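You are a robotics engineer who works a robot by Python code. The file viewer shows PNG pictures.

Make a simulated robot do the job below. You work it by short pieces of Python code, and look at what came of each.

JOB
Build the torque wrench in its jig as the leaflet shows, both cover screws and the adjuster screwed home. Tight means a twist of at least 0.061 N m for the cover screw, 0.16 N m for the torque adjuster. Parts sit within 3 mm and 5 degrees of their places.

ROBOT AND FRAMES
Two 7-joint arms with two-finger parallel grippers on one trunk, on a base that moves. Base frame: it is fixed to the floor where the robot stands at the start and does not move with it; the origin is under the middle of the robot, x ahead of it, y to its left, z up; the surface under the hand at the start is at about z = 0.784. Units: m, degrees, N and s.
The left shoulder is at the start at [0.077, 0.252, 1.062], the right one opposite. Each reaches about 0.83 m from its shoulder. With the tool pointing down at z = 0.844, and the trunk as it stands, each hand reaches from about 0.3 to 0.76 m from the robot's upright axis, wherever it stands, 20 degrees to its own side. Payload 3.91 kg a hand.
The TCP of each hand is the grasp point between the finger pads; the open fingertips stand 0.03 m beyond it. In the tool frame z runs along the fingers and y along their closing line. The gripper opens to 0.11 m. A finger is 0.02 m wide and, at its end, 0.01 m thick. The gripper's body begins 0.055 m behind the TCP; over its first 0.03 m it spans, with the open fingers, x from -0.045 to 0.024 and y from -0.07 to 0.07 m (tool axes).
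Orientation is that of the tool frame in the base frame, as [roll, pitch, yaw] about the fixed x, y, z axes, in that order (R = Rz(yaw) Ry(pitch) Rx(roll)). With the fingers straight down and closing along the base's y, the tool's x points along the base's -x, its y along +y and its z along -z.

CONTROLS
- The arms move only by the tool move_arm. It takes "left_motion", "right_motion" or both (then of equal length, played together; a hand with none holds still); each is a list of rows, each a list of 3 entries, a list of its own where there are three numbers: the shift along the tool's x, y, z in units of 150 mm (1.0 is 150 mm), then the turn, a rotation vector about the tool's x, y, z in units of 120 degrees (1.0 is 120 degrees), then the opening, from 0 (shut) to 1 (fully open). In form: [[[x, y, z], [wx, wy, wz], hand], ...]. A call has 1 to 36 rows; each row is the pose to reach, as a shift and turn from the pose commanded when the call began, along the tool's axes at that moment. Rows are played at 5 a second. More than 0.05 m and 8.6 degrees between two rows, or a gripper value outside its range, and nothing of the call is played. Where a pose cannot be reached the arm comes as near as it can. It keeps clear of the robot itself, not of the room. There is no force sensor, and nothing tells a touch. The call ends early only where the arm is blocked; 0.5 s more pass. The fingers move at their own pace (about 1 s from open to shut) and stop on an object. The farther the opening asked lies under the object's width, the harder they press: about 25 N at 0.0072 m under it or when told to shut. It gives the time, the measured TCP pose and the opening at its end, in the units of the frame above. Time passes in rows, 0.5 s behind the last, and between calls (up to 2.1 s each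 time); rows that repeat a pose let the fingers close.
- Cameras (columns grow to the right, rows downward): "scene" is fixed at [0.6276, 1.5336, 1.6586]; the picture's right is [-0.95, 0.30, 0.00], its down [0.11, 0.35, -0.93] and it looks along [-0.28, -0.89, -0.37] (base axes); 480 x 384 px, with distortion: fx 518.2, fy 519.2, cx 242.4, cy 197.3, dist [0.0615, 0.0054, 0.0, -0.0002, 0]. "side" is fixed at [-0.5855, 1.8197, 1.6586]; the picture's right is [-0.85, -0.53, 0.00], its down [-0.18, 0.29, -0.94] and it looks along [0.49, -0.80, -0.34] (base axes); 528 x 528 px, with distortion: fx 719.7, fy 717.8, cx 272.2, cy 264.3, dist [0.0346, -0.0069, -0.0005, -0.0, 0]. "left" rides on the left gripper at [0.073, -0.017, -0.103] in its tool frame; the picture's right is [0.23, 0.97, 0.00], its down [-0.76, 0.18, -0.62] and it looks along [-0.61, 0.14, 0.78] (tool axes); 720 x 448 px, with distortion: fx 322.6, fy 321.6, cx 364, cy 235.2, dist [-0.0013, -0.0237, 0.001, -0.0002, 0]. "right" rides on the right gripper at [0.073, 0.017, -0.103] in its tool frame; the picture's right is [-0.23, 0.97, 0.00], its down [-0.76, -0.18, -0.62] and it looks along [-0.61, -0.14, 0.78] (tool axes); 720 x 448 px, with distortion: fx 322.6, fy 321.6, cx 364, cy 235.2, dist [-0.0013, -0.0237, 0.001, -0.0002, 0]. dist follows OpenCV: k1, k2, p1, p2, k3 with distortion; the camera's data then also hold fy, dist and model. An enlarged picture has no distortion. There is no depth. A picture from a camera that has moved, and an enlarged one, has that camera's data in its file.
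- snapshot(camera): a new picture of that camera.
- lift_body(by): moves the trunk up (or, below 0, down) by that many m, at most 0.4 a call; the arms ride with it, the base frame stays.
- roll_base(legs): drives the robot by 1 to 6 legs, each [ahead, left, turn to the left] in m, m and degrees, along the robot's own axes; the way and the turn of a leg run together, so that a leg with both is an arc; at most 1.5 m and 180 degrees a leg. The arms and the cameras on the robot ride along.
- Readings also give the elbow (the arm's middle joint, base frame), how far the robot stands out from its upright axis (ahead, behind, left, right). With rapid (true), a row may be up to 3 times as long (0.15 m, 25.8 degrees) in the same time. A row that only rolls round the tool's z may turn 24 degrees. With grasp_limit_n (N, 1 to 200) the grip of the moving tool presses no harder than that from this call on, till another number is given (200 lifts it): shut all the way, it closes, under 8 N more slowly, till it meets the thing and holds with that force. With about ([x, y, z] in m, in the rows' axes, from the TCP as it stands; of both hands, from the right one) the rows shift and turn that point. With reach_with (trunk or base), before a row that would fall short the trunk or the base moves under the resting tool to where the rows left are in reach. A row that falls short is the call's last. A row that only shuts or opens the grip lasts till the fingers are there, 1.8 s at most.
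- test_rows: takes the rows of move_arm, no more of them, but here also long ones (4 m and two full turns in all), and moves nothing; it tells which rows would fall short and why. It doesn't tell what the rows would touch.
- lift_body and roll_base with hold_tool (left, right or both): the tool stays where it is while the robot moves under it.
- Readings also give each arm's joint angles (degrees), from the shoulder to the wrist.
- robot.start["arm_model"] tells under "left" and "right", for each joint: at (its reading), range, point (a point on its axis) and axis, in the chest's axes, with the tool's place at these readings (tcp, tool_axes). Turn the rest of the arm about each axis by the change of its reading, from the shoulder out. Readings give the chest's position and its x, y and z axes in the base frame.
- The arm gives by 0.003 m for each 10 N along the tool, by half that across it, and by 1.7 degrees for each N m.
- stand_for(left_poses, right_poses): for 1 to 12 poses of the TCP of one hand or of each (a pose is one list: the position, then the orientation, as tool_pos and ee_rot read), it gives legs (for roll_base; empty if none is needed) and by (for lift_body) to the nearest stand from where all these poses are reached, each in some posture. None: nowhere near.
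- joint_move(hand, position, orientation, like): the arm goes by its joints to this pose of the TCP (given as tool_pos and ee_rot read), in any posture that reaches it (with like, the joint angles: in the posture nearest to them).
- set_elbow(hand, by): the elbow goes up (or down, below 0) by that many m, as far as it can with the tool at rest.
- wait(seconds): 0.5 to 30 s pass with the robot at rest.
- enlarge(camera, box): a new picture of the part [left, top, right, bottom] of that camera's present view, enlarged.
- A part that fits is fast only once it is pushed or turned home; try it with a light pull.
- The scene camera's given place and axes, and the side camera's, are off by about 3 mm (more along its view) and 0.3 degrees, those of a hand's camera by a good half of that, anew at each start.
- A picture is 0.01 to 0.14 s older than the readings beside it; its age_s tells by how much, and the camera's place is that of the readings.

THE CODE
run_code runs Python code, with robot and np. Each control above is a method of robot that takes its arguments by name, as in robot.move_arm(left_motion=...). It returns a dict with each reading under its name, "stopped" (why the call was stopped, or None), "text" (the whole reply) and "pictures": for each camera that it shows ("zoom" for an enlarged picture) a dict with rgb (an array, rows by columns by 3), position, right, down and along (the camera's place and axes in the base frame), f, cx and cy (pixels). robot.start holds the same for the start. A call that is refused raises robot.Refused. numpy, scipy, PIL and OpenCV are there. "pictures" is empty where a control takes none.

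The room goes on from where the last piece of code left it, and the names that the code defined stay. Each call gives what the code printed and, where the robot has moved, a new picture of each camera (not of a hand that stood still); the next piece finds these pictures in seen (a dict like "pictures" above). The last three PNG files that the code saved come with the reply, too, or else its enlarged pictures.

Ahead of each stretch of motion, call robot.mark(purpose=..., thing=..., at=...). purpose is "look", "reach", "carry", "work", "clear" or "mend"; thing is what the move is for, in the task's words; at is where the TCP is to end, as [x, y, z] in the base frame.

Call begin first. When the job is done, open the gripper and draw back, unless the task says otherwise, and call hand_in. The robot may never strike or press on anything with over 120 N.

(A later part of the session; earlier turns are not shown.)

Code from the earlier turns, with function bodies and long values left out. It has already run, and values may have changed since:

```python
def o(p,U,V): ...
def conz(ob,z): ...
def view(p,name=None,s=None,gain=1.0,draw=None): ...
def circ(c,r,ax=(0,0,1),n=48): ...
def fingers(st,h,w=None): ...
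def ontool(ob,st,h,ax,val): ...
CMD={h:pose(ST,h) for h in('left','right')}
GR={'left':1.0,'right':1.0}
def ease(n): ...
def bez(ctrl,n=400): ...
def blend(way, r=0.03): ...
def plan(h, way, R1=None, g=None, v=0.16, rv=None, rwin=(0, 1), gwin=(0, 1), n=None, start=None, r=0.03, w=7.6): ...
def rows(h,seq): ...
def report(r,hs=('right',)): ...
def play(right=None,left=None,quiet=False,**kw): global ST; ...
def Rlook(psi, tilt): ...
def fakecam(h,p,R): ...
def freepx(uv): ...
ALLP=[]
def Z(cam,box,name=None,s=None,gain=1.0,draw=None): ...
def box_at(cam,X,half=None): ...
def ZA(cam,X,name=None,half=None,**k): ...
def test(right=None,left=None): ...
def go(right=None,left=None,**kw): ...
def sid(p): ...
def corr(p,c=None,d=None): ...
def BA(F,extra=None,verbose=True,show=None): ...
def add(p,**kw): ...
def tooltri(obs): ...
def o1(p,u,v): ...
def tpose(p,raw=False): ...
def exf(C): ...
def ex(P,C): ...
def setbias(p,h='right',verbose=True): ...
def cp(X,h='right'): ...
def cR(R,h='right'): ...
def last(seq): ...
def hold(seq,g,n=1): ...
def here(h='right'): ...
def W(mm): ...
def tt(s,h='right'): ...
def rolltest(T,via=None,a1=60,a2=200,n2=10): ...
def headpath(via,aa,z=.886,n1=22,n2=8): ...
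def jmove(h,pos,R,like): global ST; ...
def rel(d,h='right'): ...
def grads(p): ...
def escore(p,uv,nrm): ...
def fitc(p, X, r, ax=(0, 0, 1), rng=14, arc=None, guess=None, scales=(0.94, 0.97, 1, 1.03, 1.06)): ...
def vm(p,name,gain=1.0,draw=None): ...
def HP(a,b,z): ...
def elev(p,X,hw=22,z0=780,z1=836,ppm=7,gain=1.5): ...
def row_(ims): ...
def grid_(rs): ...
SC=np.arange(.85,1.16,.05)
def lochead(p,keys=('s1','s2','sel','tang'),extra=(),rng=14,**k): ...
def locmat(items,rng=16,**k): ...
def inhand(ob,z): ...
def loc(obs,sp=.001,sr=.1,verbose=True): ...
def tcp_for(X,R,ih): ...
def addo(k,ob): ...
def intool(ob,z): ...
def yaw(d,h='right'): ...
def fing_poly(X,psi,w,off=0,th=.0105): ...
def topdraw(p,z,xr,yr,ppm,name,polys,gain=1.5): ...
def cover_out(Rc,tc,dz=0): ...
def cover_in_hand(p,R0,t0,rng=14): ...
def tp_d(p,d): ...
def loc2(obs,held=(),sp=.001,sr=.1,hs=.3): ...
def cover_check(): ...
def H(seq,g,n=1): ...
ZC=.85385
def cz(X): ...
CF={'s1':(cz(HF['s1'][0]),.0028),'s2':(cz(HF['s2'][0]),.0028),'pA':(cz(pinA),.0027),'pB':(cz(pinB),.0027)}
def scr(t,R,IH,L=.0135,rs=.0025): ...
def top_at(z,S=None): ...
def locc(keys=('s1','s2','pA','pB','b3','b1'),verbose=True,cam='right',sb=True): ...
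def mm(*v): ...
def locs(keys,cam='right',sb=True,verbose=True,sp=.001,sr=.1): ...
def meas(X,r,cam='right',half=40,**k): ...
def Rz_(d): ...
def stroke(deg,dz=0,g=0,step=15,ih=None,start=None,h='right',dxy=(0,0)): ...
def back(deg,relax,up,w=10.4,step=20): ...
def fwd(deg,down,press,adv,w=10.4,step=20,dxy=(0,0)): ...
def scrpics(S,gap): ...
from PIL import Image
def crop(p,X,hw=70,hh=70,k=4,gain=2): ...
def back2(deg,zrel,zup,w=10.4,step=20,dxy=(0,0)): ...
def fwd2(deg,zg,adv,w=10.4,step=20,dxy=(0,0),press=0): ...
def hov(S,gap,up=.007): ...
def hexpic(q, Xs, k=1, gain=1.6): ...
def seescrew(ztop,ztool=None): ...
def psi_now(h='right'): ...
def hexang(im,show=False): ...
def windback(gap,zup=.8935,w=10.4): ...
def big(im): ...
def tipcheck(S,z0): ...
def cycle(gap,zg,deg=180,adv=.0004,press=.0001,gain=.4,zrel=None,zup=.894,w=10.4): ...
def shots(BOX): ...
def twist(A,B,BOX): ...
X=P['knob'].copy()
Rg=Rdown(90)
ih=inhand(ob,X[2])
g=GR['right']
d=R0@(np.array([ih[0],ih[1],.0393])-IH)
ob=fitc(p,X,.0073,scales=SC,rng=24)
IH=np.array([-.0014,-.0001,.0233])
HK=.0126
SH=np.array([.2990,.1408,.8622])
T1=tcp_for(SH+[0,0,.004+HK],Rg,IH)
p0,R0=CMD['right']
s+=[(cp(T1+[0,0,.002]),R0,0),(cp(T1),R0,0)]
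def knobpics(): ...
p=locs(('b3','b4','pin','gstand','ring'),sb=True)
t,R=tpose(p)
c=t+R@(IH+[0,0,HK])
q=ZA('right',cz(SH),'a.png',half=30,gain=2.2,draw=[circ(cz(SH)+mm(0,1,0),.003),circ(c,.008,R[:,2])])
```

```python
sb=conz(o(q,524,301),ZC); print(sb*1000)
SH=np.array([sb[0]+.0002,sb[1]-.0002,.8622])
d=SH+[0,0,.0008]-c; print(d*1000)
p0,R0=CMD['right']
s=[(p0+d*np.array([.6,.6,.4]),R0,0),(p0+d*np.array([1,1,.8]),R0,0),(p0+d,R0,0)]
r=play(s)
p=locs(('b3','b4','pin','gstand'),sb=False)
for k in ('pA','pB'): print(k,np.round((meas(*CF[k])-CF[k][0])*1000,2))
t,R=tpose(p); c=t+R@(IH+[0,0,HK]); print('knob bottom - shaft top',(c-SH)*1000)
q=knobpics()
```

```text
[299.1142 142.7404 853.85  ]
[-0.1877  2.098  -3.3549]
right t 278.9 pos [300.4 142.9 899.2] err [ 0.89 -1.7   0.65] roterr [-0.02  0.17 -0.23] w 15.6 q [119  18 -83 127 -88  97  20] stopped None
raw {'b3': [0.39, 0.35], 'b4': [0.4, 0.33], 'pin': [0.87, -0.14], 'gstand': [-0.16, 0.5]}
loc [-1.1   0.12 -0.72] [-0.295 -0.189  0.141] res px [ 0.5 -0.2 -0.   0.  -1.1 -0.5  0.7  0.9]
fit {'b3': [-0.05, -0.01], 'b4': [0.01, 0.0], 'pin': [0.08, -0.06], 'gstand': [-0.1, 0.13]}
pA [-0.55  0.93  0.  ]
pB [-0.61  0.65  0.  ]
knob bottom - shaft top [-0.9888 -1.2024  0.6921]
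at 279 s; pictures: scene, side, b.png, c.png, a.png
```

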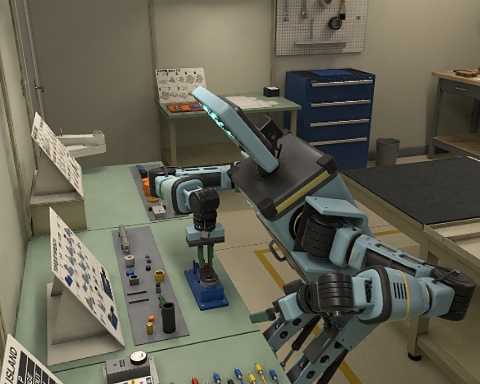

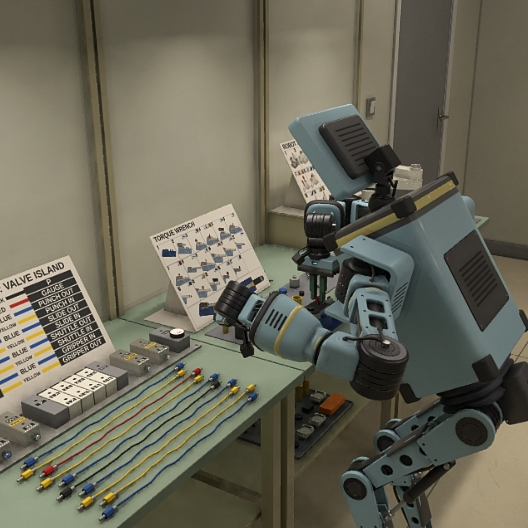

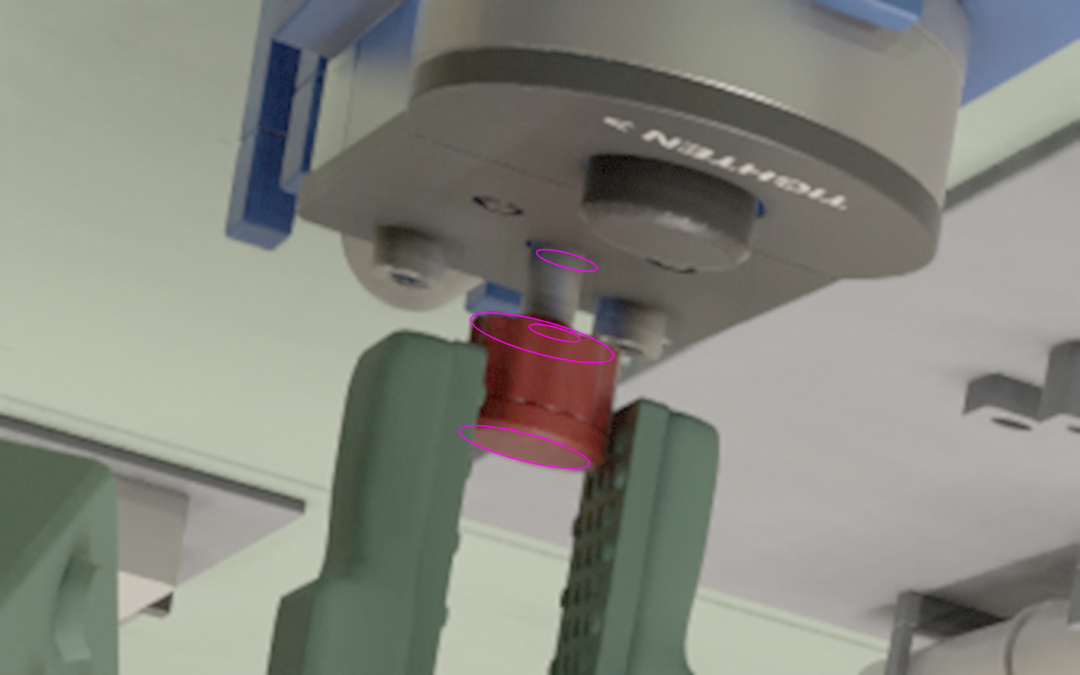

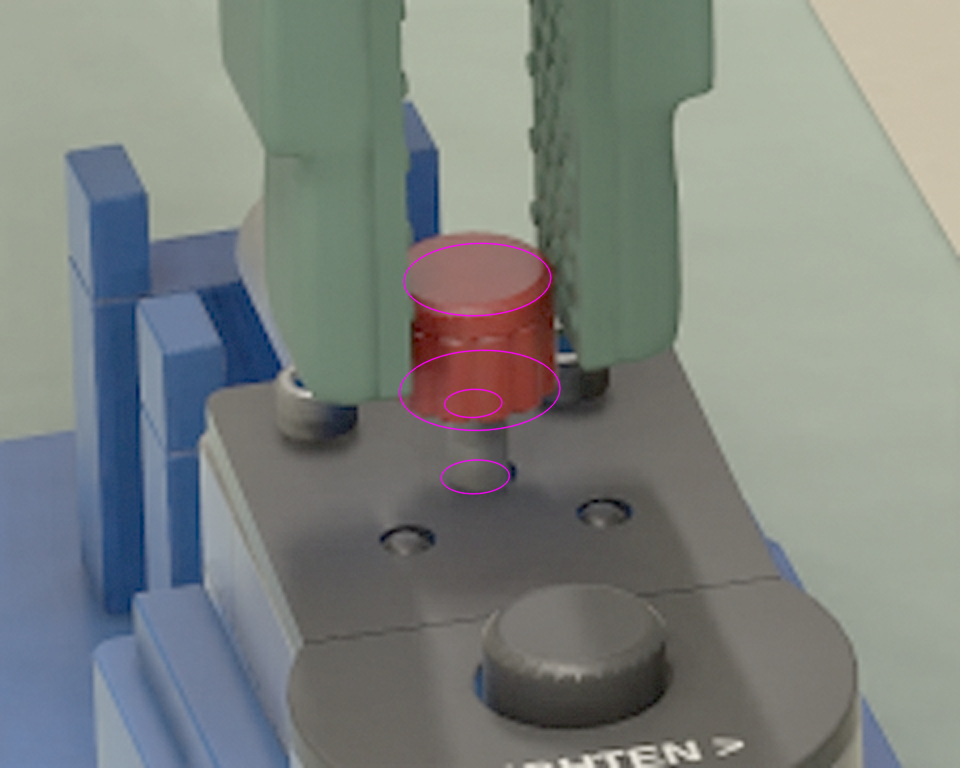

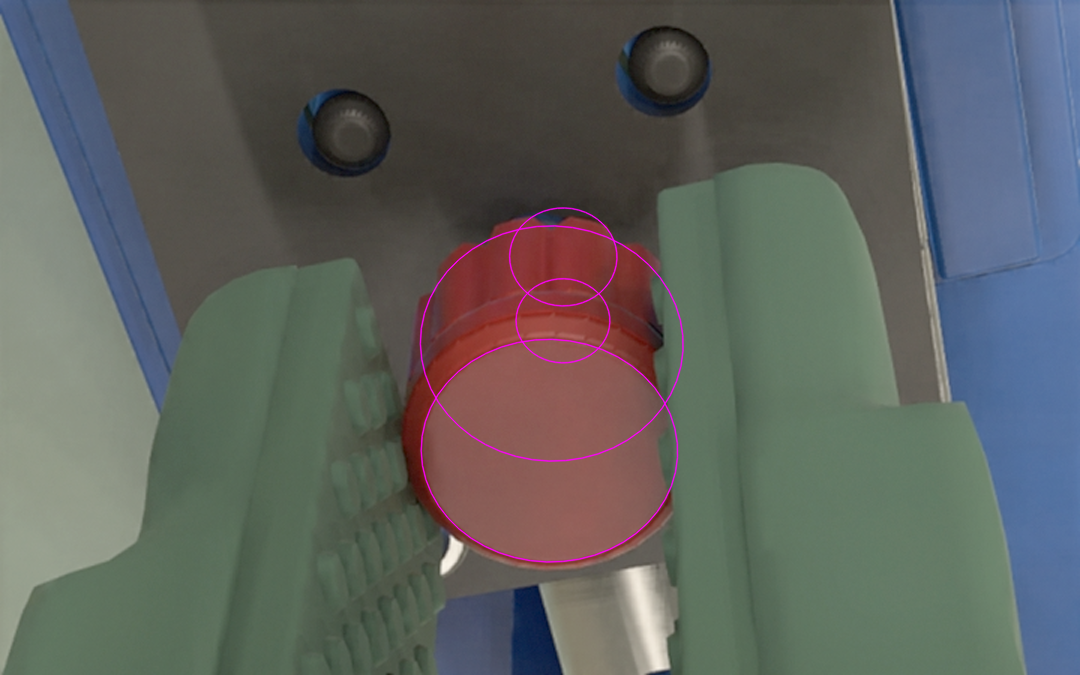

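```python
p0,R0=CMD['right']; d=mm(.45,.9,0)
s=[(p0+d,R0,0)]+[(p0+d+mm(0,0,-z),R0,0) for z in (.6,2,3.7,5.5)]
r=play(s)
p=locs(('b3','b4','pin','gstand'),sb=False)
t,R=tpose(p); c=t+R@(IH+[0,0,HK]); print('knob bottom - shaft top',(c-SH)*1000)
q=knobpics()
```

```text
right t 280.2 pos [299.7 144.2 893.1] err [-0.26 -1.3   0.05] roterr [-0.02  0.27 -0.23] w 15.6 q [119  17 -84 127 -89  97  20] stopped None
raw {'b3': [1.35, 1.03], 'b4': [1.5, 1.13], 'pin': [0.69, 0.45], 'gstand': [-0.31, 1.47]}
loc [-1.71  0.24  0.68] [-0.172 -0.139  0.062] res px [-1.1 -0.6  1.1  0.5 -0.4 -0.6  0.4  1.1]
fit {'b3': [0.1, -0.1], 'b4': [-0.08, 0.1], 'pin': [0.04, -0.06], 'gstand': [-0.09, 0.14]}
knob bottom - shaft top [-1.0647  0.399  -5.11  ]
at 280 s; pictures: scene, right, side, b.png, c.png, a.png
```

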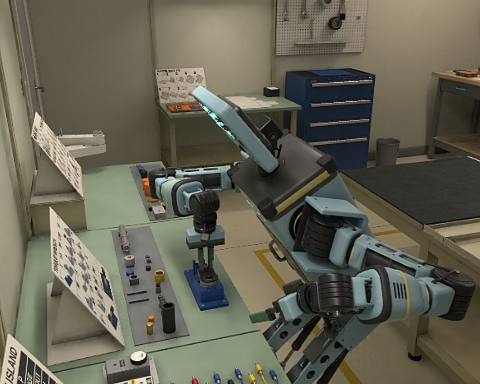

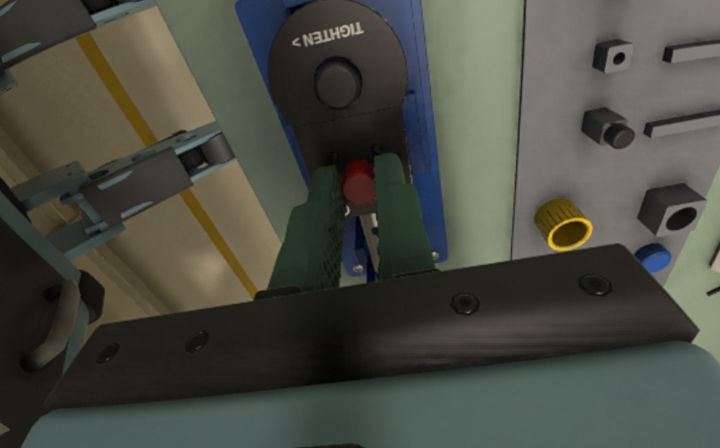

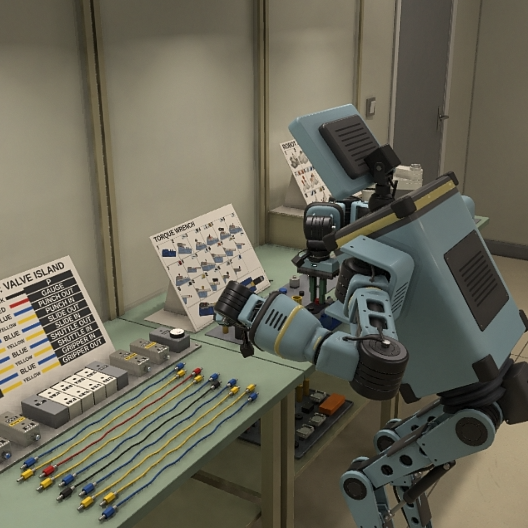

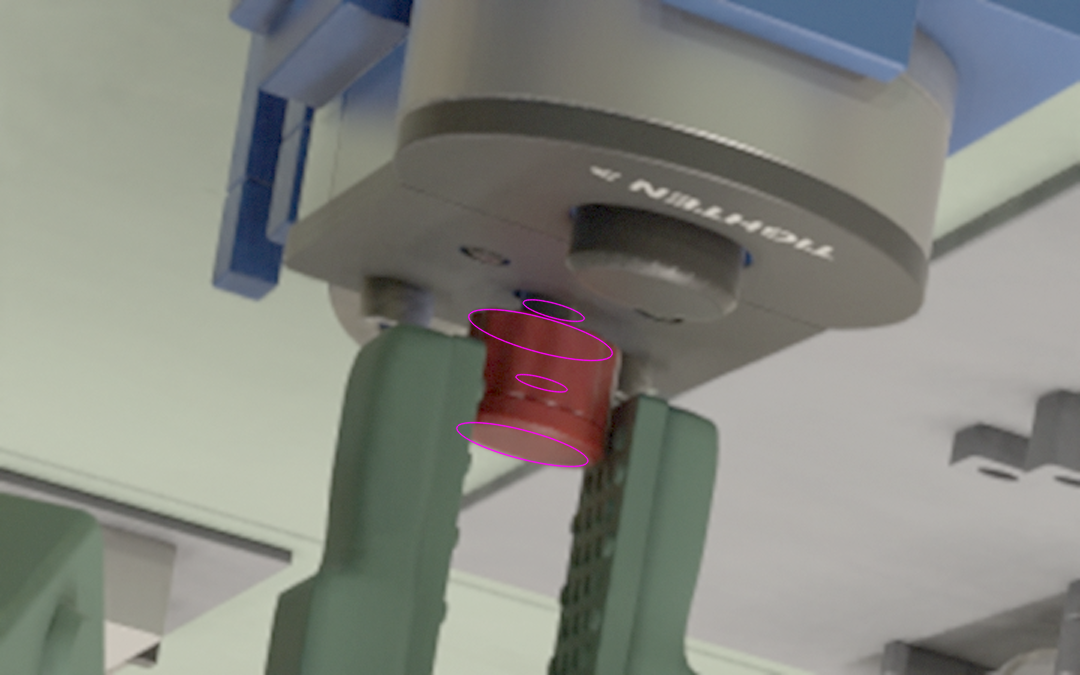

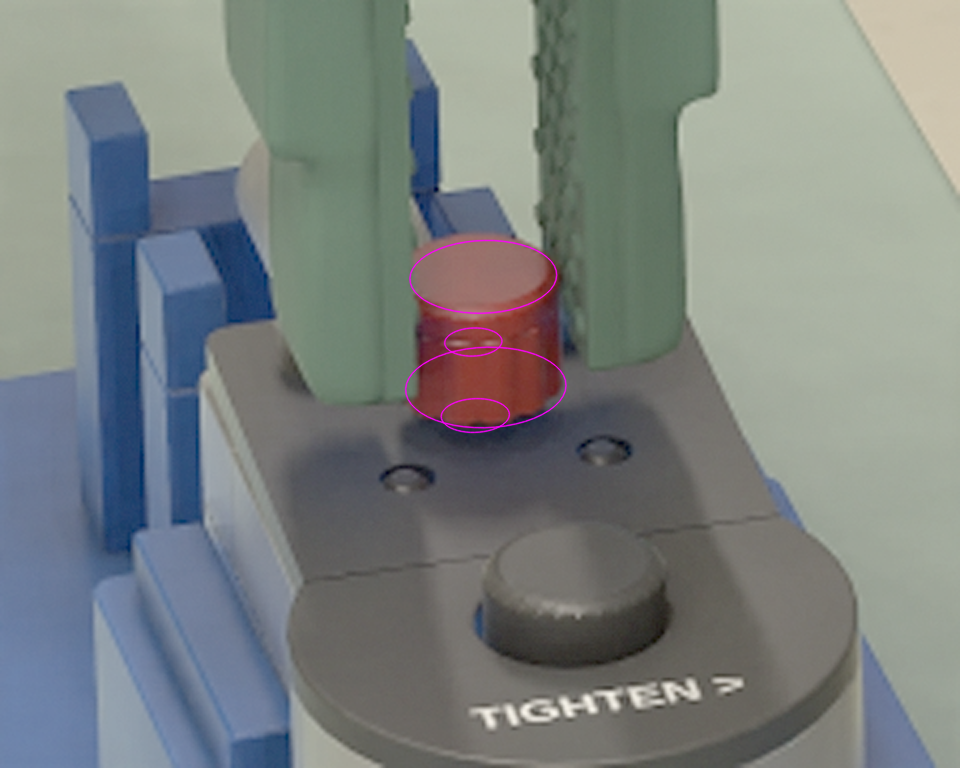

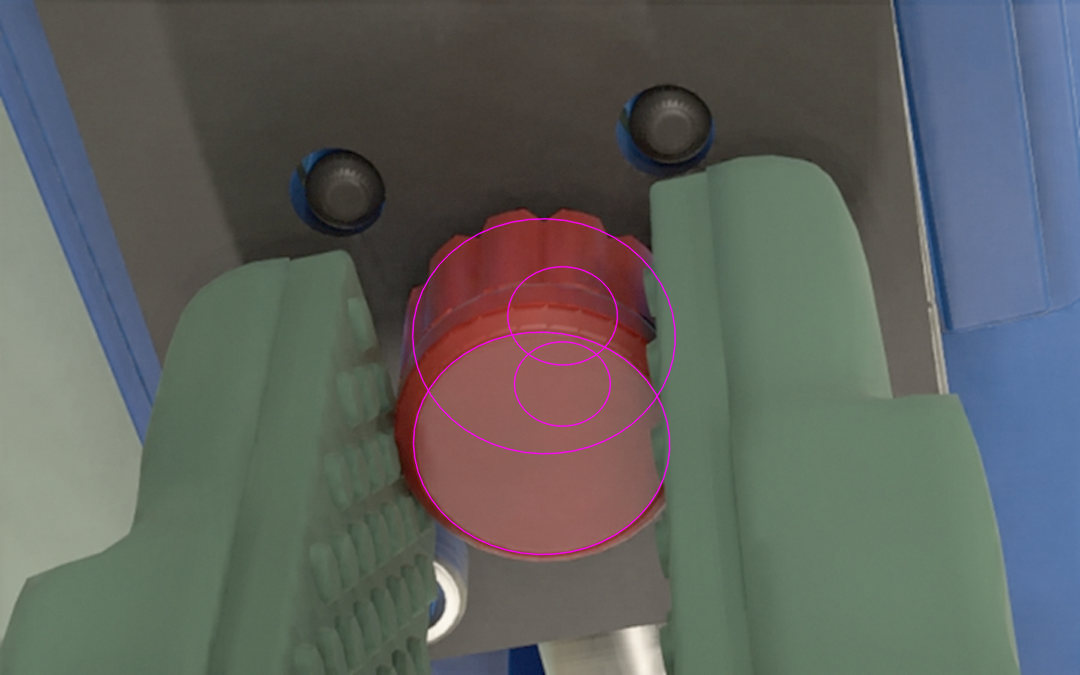

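```python
robot.mark(purpose='work',thing='selector knob',at=[.299,.144,.890])
p0,R0=CMD['right']; d=mm(.35,0,0); pk=p0+d
s=[(p0+d+mm(0,0,-z),R0,0) for z in (2,4.2,6.5,8.5,8.5)]
r=play(s)
p=locs(('b3','b4','pin','gstand'),sb=False)
t,R=tpose(p); c=t+R@(IH+[0,0,HK]); print('knob bottom',c*1000)
q=knobpics()
ob=fitc(q,t+R@IH,.0073,scales=SC); print(intool(ob,IH[2])*1000)
```

```text
right t 281.3 pos [299.6 143.5 889.6] err [-0.71 -2.    5.05] roterr [-0.12  0.17 -0.23] w 16.1 q [118  17 -84 127 -90  97  20] stopped None
raw {'b3': [0.06, -0.41], 'b4': [-0.04, -0.48], 'pin': [0.52, -0.66], 'gstand': [-0.27, -0.27]}
loc [-0.68  0.4  -0.69] [-0.166 -0.18   0.14 ] res px [ 0.4  0.  -0.  -0.1 -0.8 -0.4  0.6  0.6]
fit {'b3': [-0.03, 0.01], 'b4': [-0.0, -0.02], 'pin': [0.06, -0.04], 'gstand': [-0.08, 0.09]}
knob bottom [298.3815 142.6069 853.5522]
[-1.412  -0.1029 23.3   ]
at 281 s; pictures: scene, right, side, b.png, c.png, a.png
```

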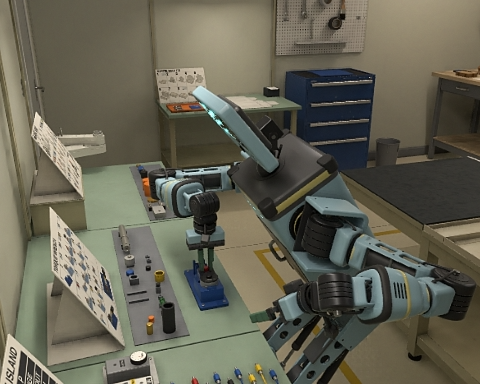

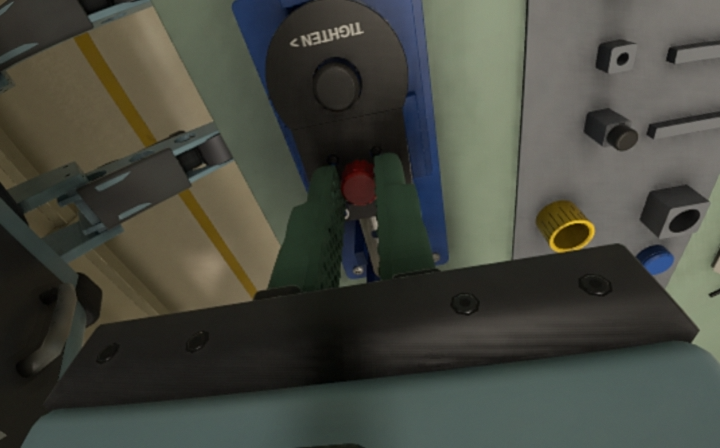

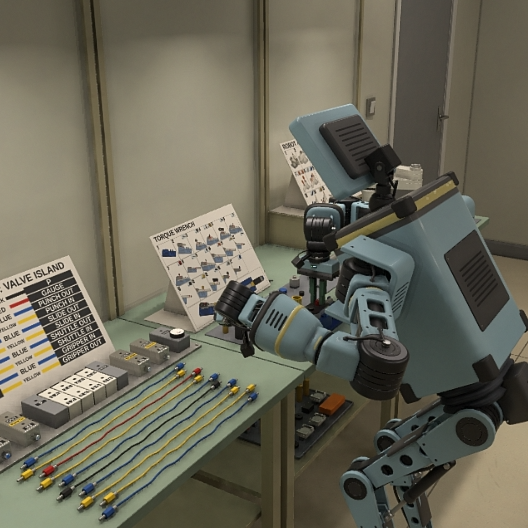

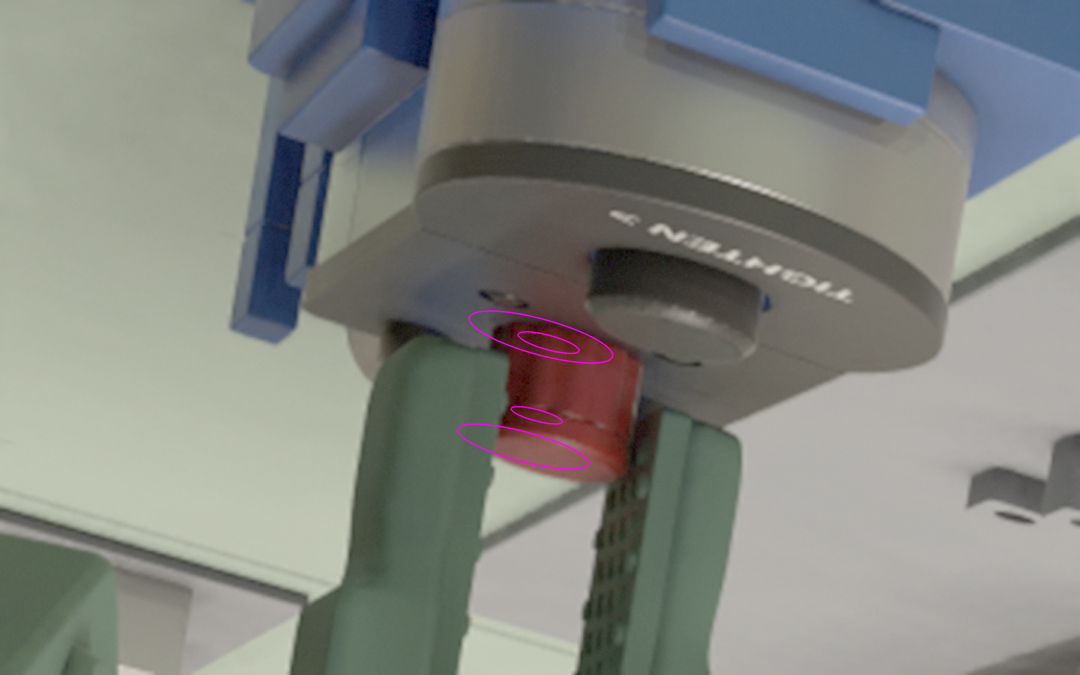

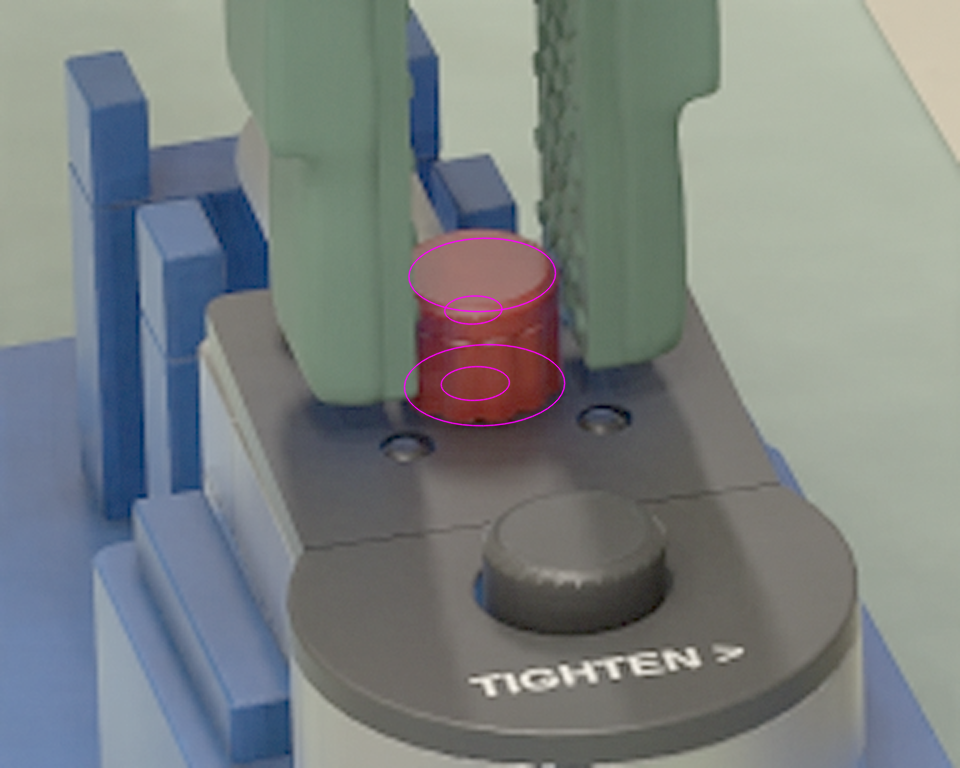

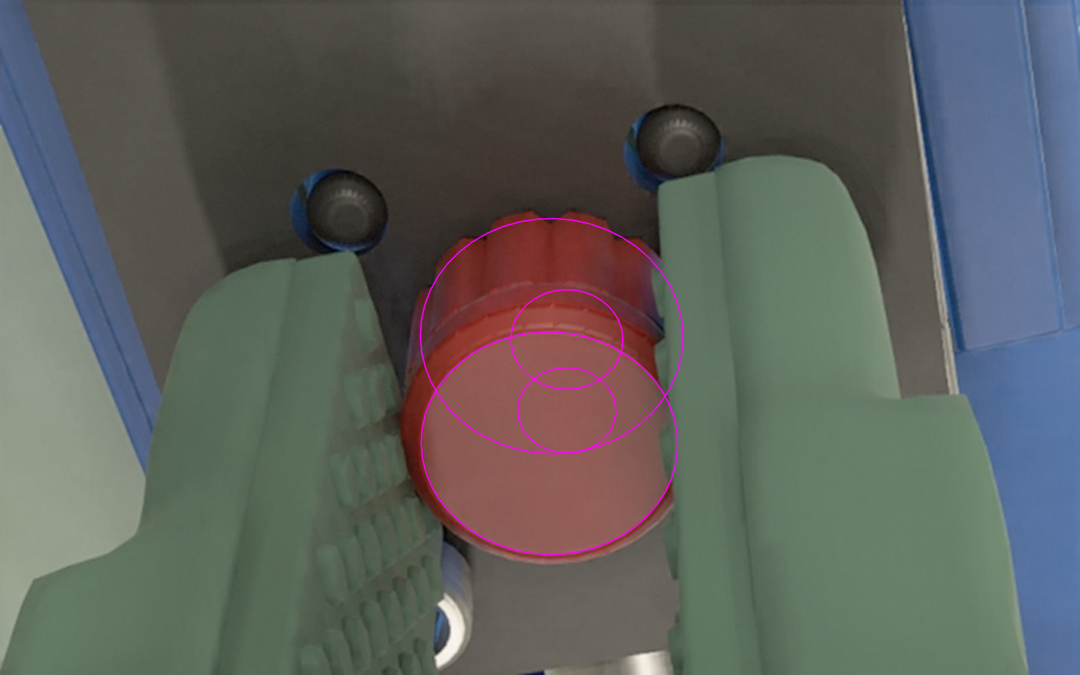

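```python
def refshot(X,half=14): return ZA('scene',X,None,half=half)
RX=np.array([.299,.155,.85])
a0=refshot(RX)
p0,R0=CMD['right']; base=p0.copy(); base[2]=.8896
s=[(base+mm(0,-.3,z),R0,0) for z in (-2,0.5,2.3,2.3)]
r=play(s)
a1=refshot(RX)
def pair(a0,a1,name,gain=2,k=1.5):
    im=np.hstack([a0['rgb'],a1['rgb']]).astype(float)*gain
    Image.fromarray(np.clip(im,0,255).astype(np.uint8)).resize((int(im.shape[1]*k),int(im.shape[0]*k)),Image.BICUBIC).save(name)
pair(a0,a1,'a.png')
q1=ZA('left',cz(SH),'b.png',half=10,gain=2.0)
```

```text
right t 282.3 pos [300.7 146.6 892.4] err [0.39 1.4  0.5 ] roterr [-0.02  0.27 -0.23] w 16.1 q [118  17 -84 127 -89  97  20] stopped None
at 282 s; pictures: scene, side, a.png, b.png
```

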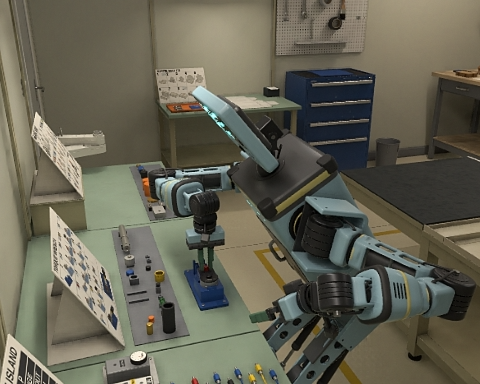

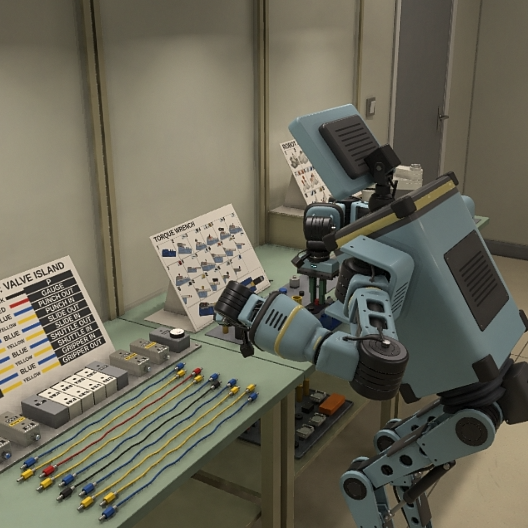

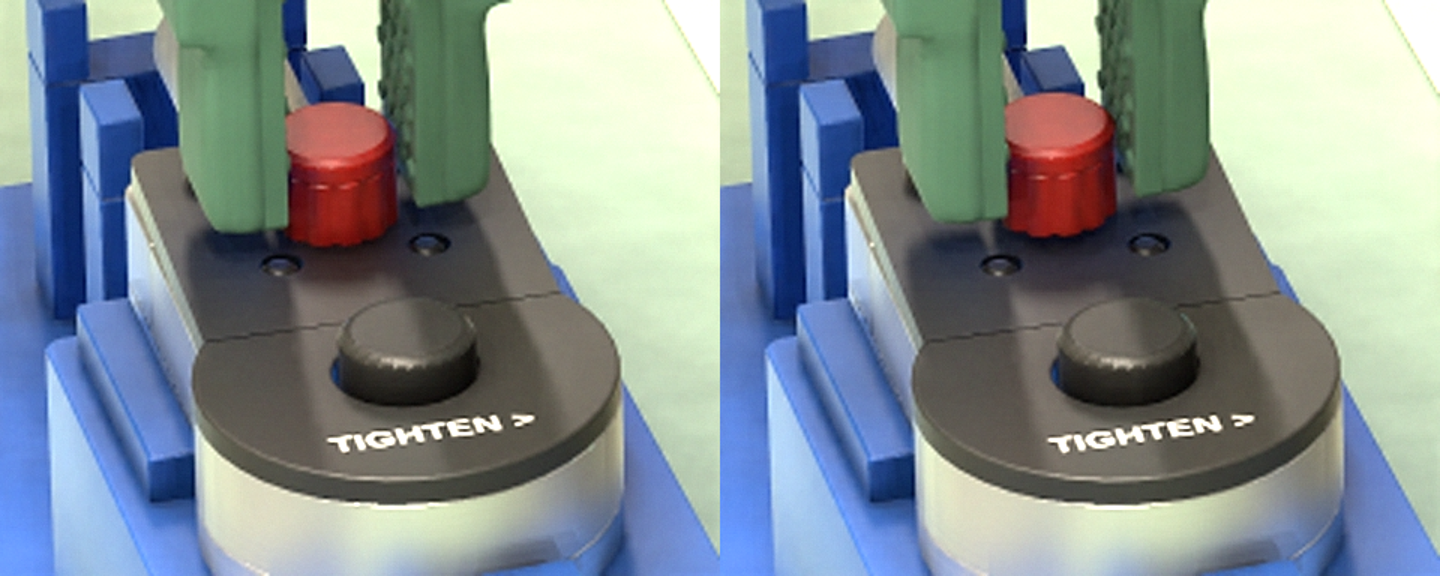

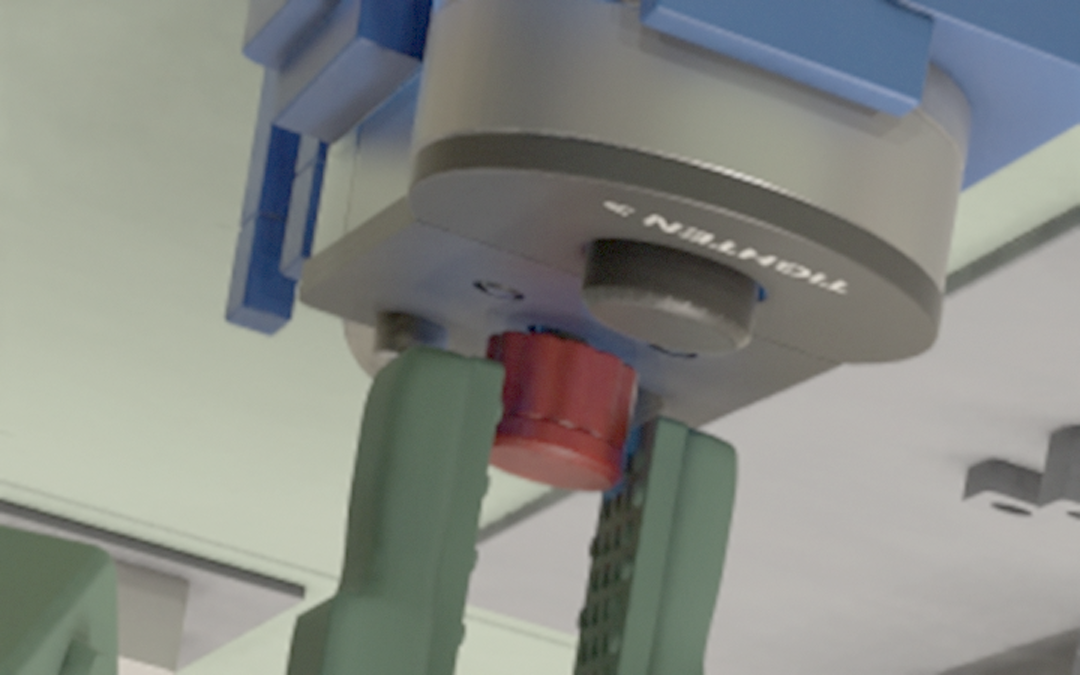

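```python
s=[(base+mm(0,-.6,z),R0,0) for z in (3.4,4.3,4.3)]
r=play(s)
a2=refshot(RX)
pair(a1,a2,'a.png')
q1=ZA('left',cz(SH),'b.png',half=10,gain=2.0)
p=locs(('b3','b4','pin','gstand'),sb=False)
t,R=tpose(p); c=t+R@(IH+[0,0,HK]); print('knob bottom',c*1000)
```

```text
right t 283.0 pos [300.2 144.5 893.8] err [-0.11 -0.4  -0.1 ] roterr [-0.02  0.27 -0.23] w 16.1 q [119  17 -83 127 -89  97  20] stopped None
raw {'b3': [0.4, 0.48], 'b4': [0.2, 0.55], 'pin': [0.88, 0.23], 'gstand': [0.02, 0.72]}
loc [-1.   -0.46 -0.83] [-0.226 -0.186  0.14 ] res px [-0.2 -0.5  0.6  0.3 -0.8 -0.5  0.7  0.9]
fit {'b3': [0.02, -0.06], 'b4': [-0.05, 0.05], 'pin': [0.06, -0.05], 'gstand': [-0.1, 0.13]}
knob bottom [298.8194 143.149  857.5303]
at 283 s; pictures: scene, side, a.png, b.png
```

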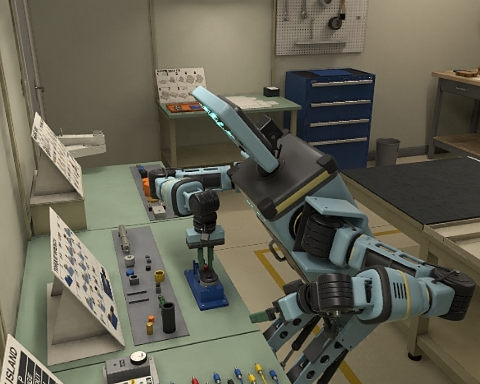

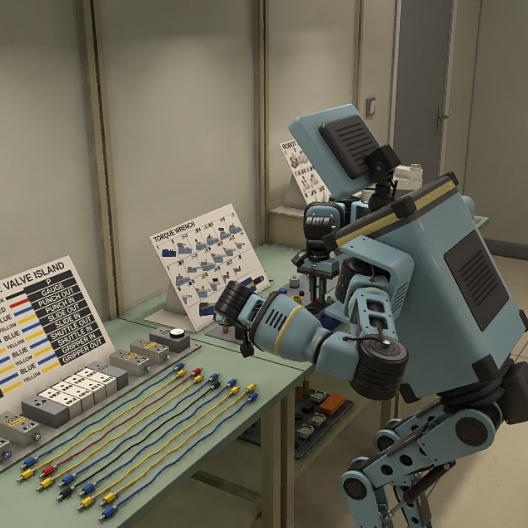

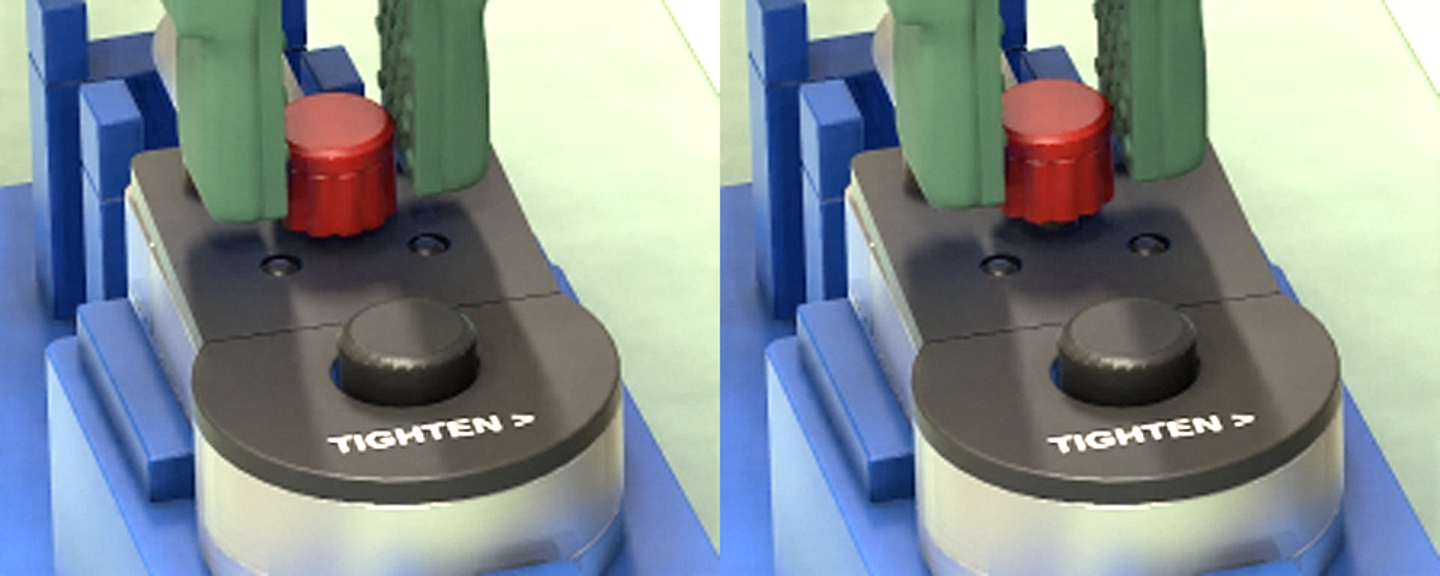

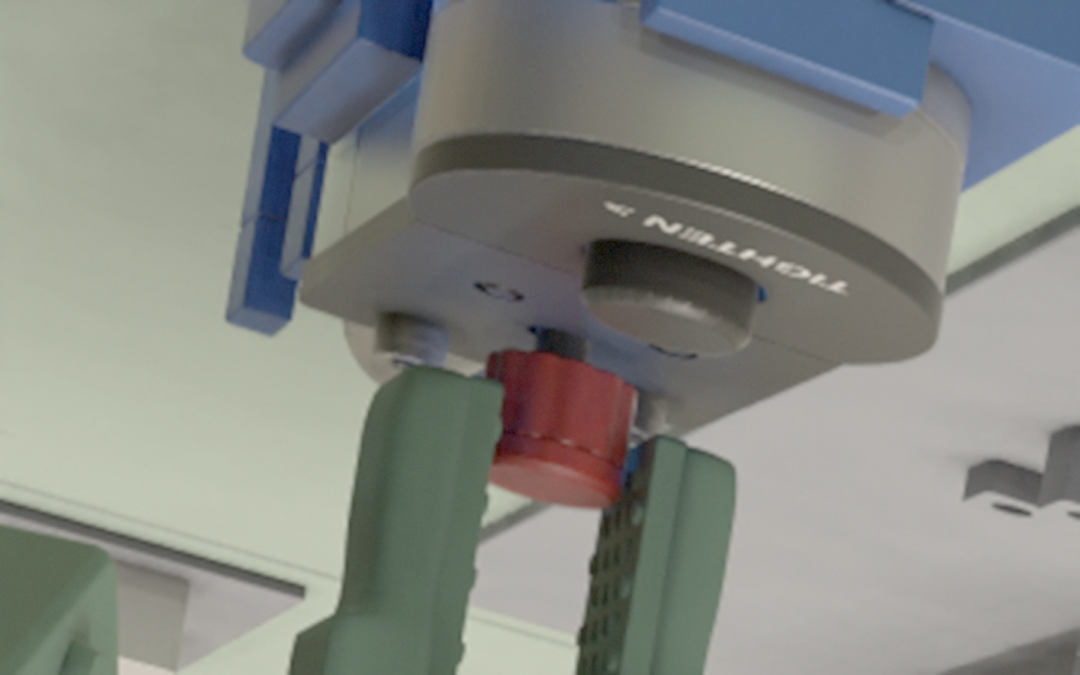

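```python
print([ (i,a['cam'],a.get('t',None)) for i,a in enumerate(ALLP[:5])], ALLP[0].keys())
a=Z('side',[150,200,275,325],'a.png')
b=Z('scene',[45,205,130,345],'b.png')
```

```text
[(0, 'side', None), (1, 'side', None), (2, 'right', None), (3, 'left', None), (4, 'left', None)] dict_keys(['position', 'right', 'down', 'along', 'f', 'cx', 'cy', 'age_s', 'rgb', 'cam', 's', 'st'])
at 283 s; pictures: a.png, b.png
```

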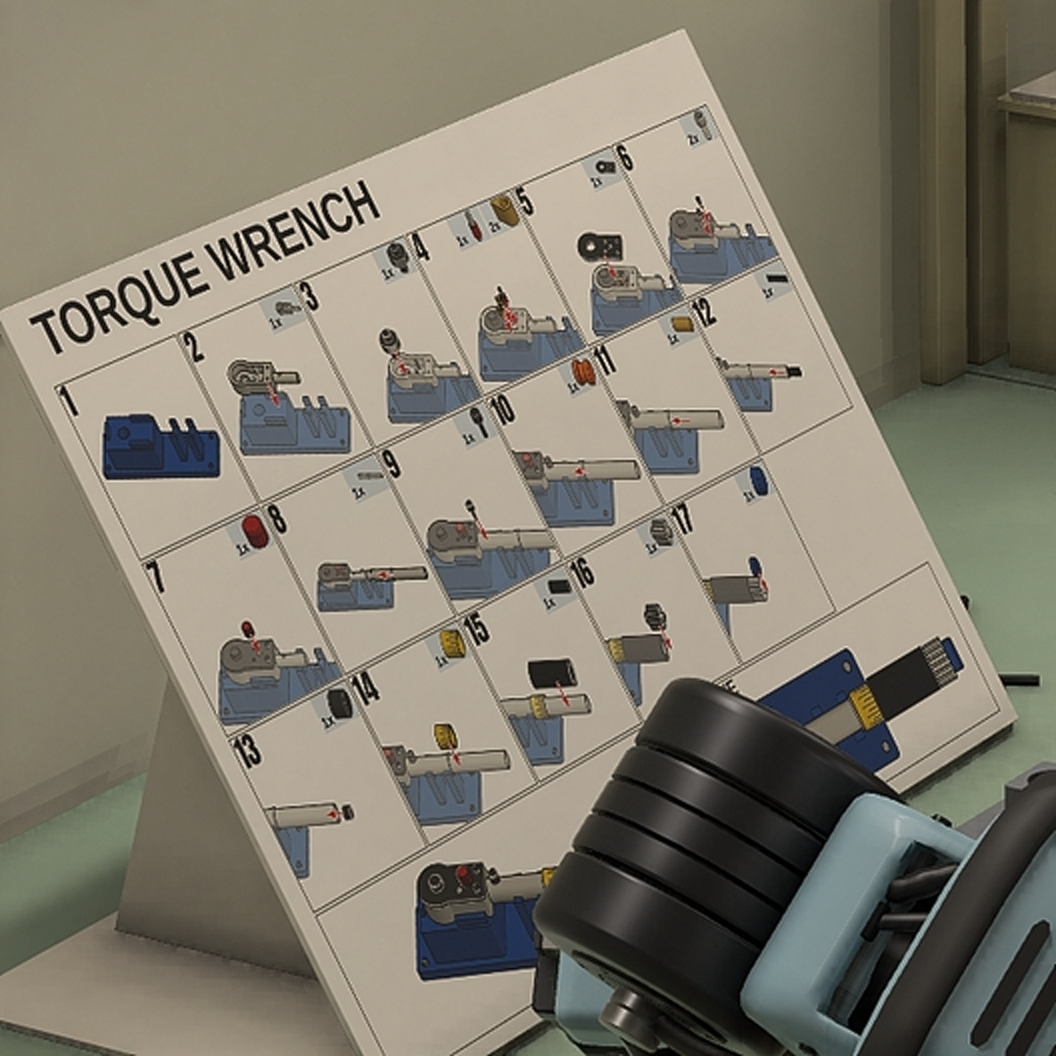

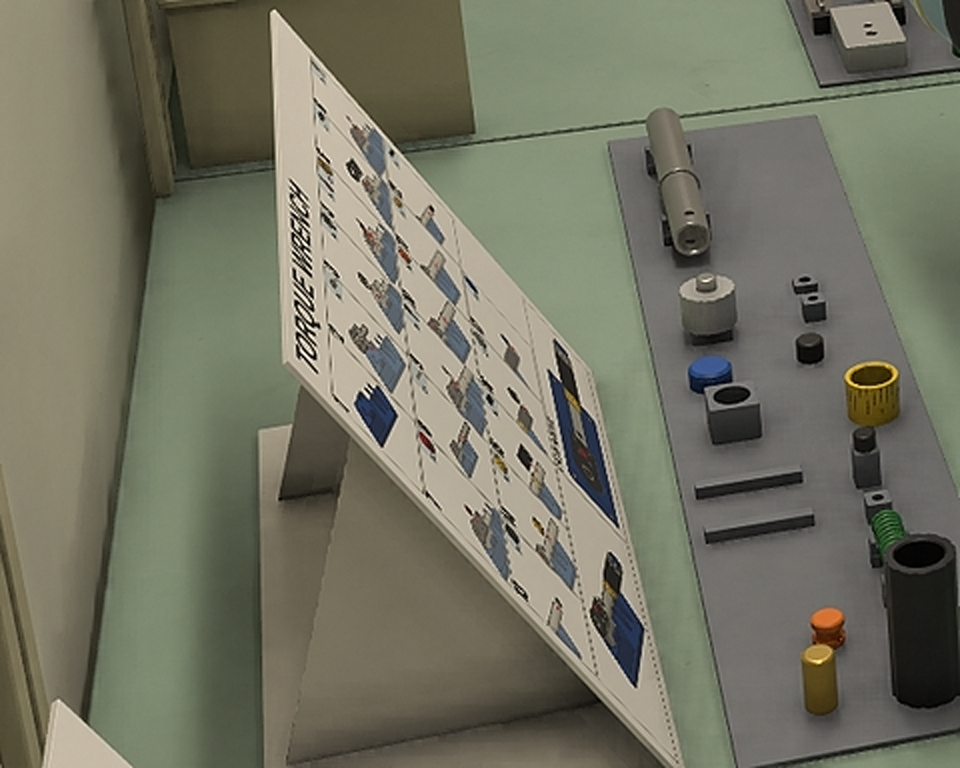

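```python
robot.mark(purpose='mend',thing='selector knob',at=[.2993,.144,.8896])
p0,R0=CMD['right']
s=[(p0+mm(.2,-.2,3),R0,0),(p0+mm(.4,-.5,6.2),R0,0)]
r=play(s)
p=locs(('b3','b4','pin','gstand'),sb=False)
t,R=tpose(p); c=t+R@(IH+[0,0,HK]); print('knob bottom',c*1000, 'axis',np.degrees(R[:2,2]))
q=knobpics()
```

```text
right t 283.9 pos [300.1 144.5 900.2] err [-0.61  0.1   0.1 ] roterr [-0.02  0.17 -0.23] w 16.1 q [119  17 -83 127 -88  97  20] stopped None
raw {'b3': [1.47, 0.35], 'b4': [0.98, -2.2], 'pin': [-0.02, -1.05], 'gstand': [1.88, -2.13]}
dropped [0.3321 0.0206 0.7929]
loc [0.48 1.05 1.51] [ 0.651  0.343 -0.309] res px [-0.6  0.1  1.2  0.5 -0.8 -0.9]
fit {'b3': [0.64, 2.54], 'b4': [0.06, -0.0], 'pin': [-0.09, 0.06], 'gstand': [0.1, -0.12]}
knob bottom [301.5632 142.7221 867.3078] axis [-0.3934  0.2493]
at 284 s; pictures: scene, right, side, b.png, c.png, a.png
```

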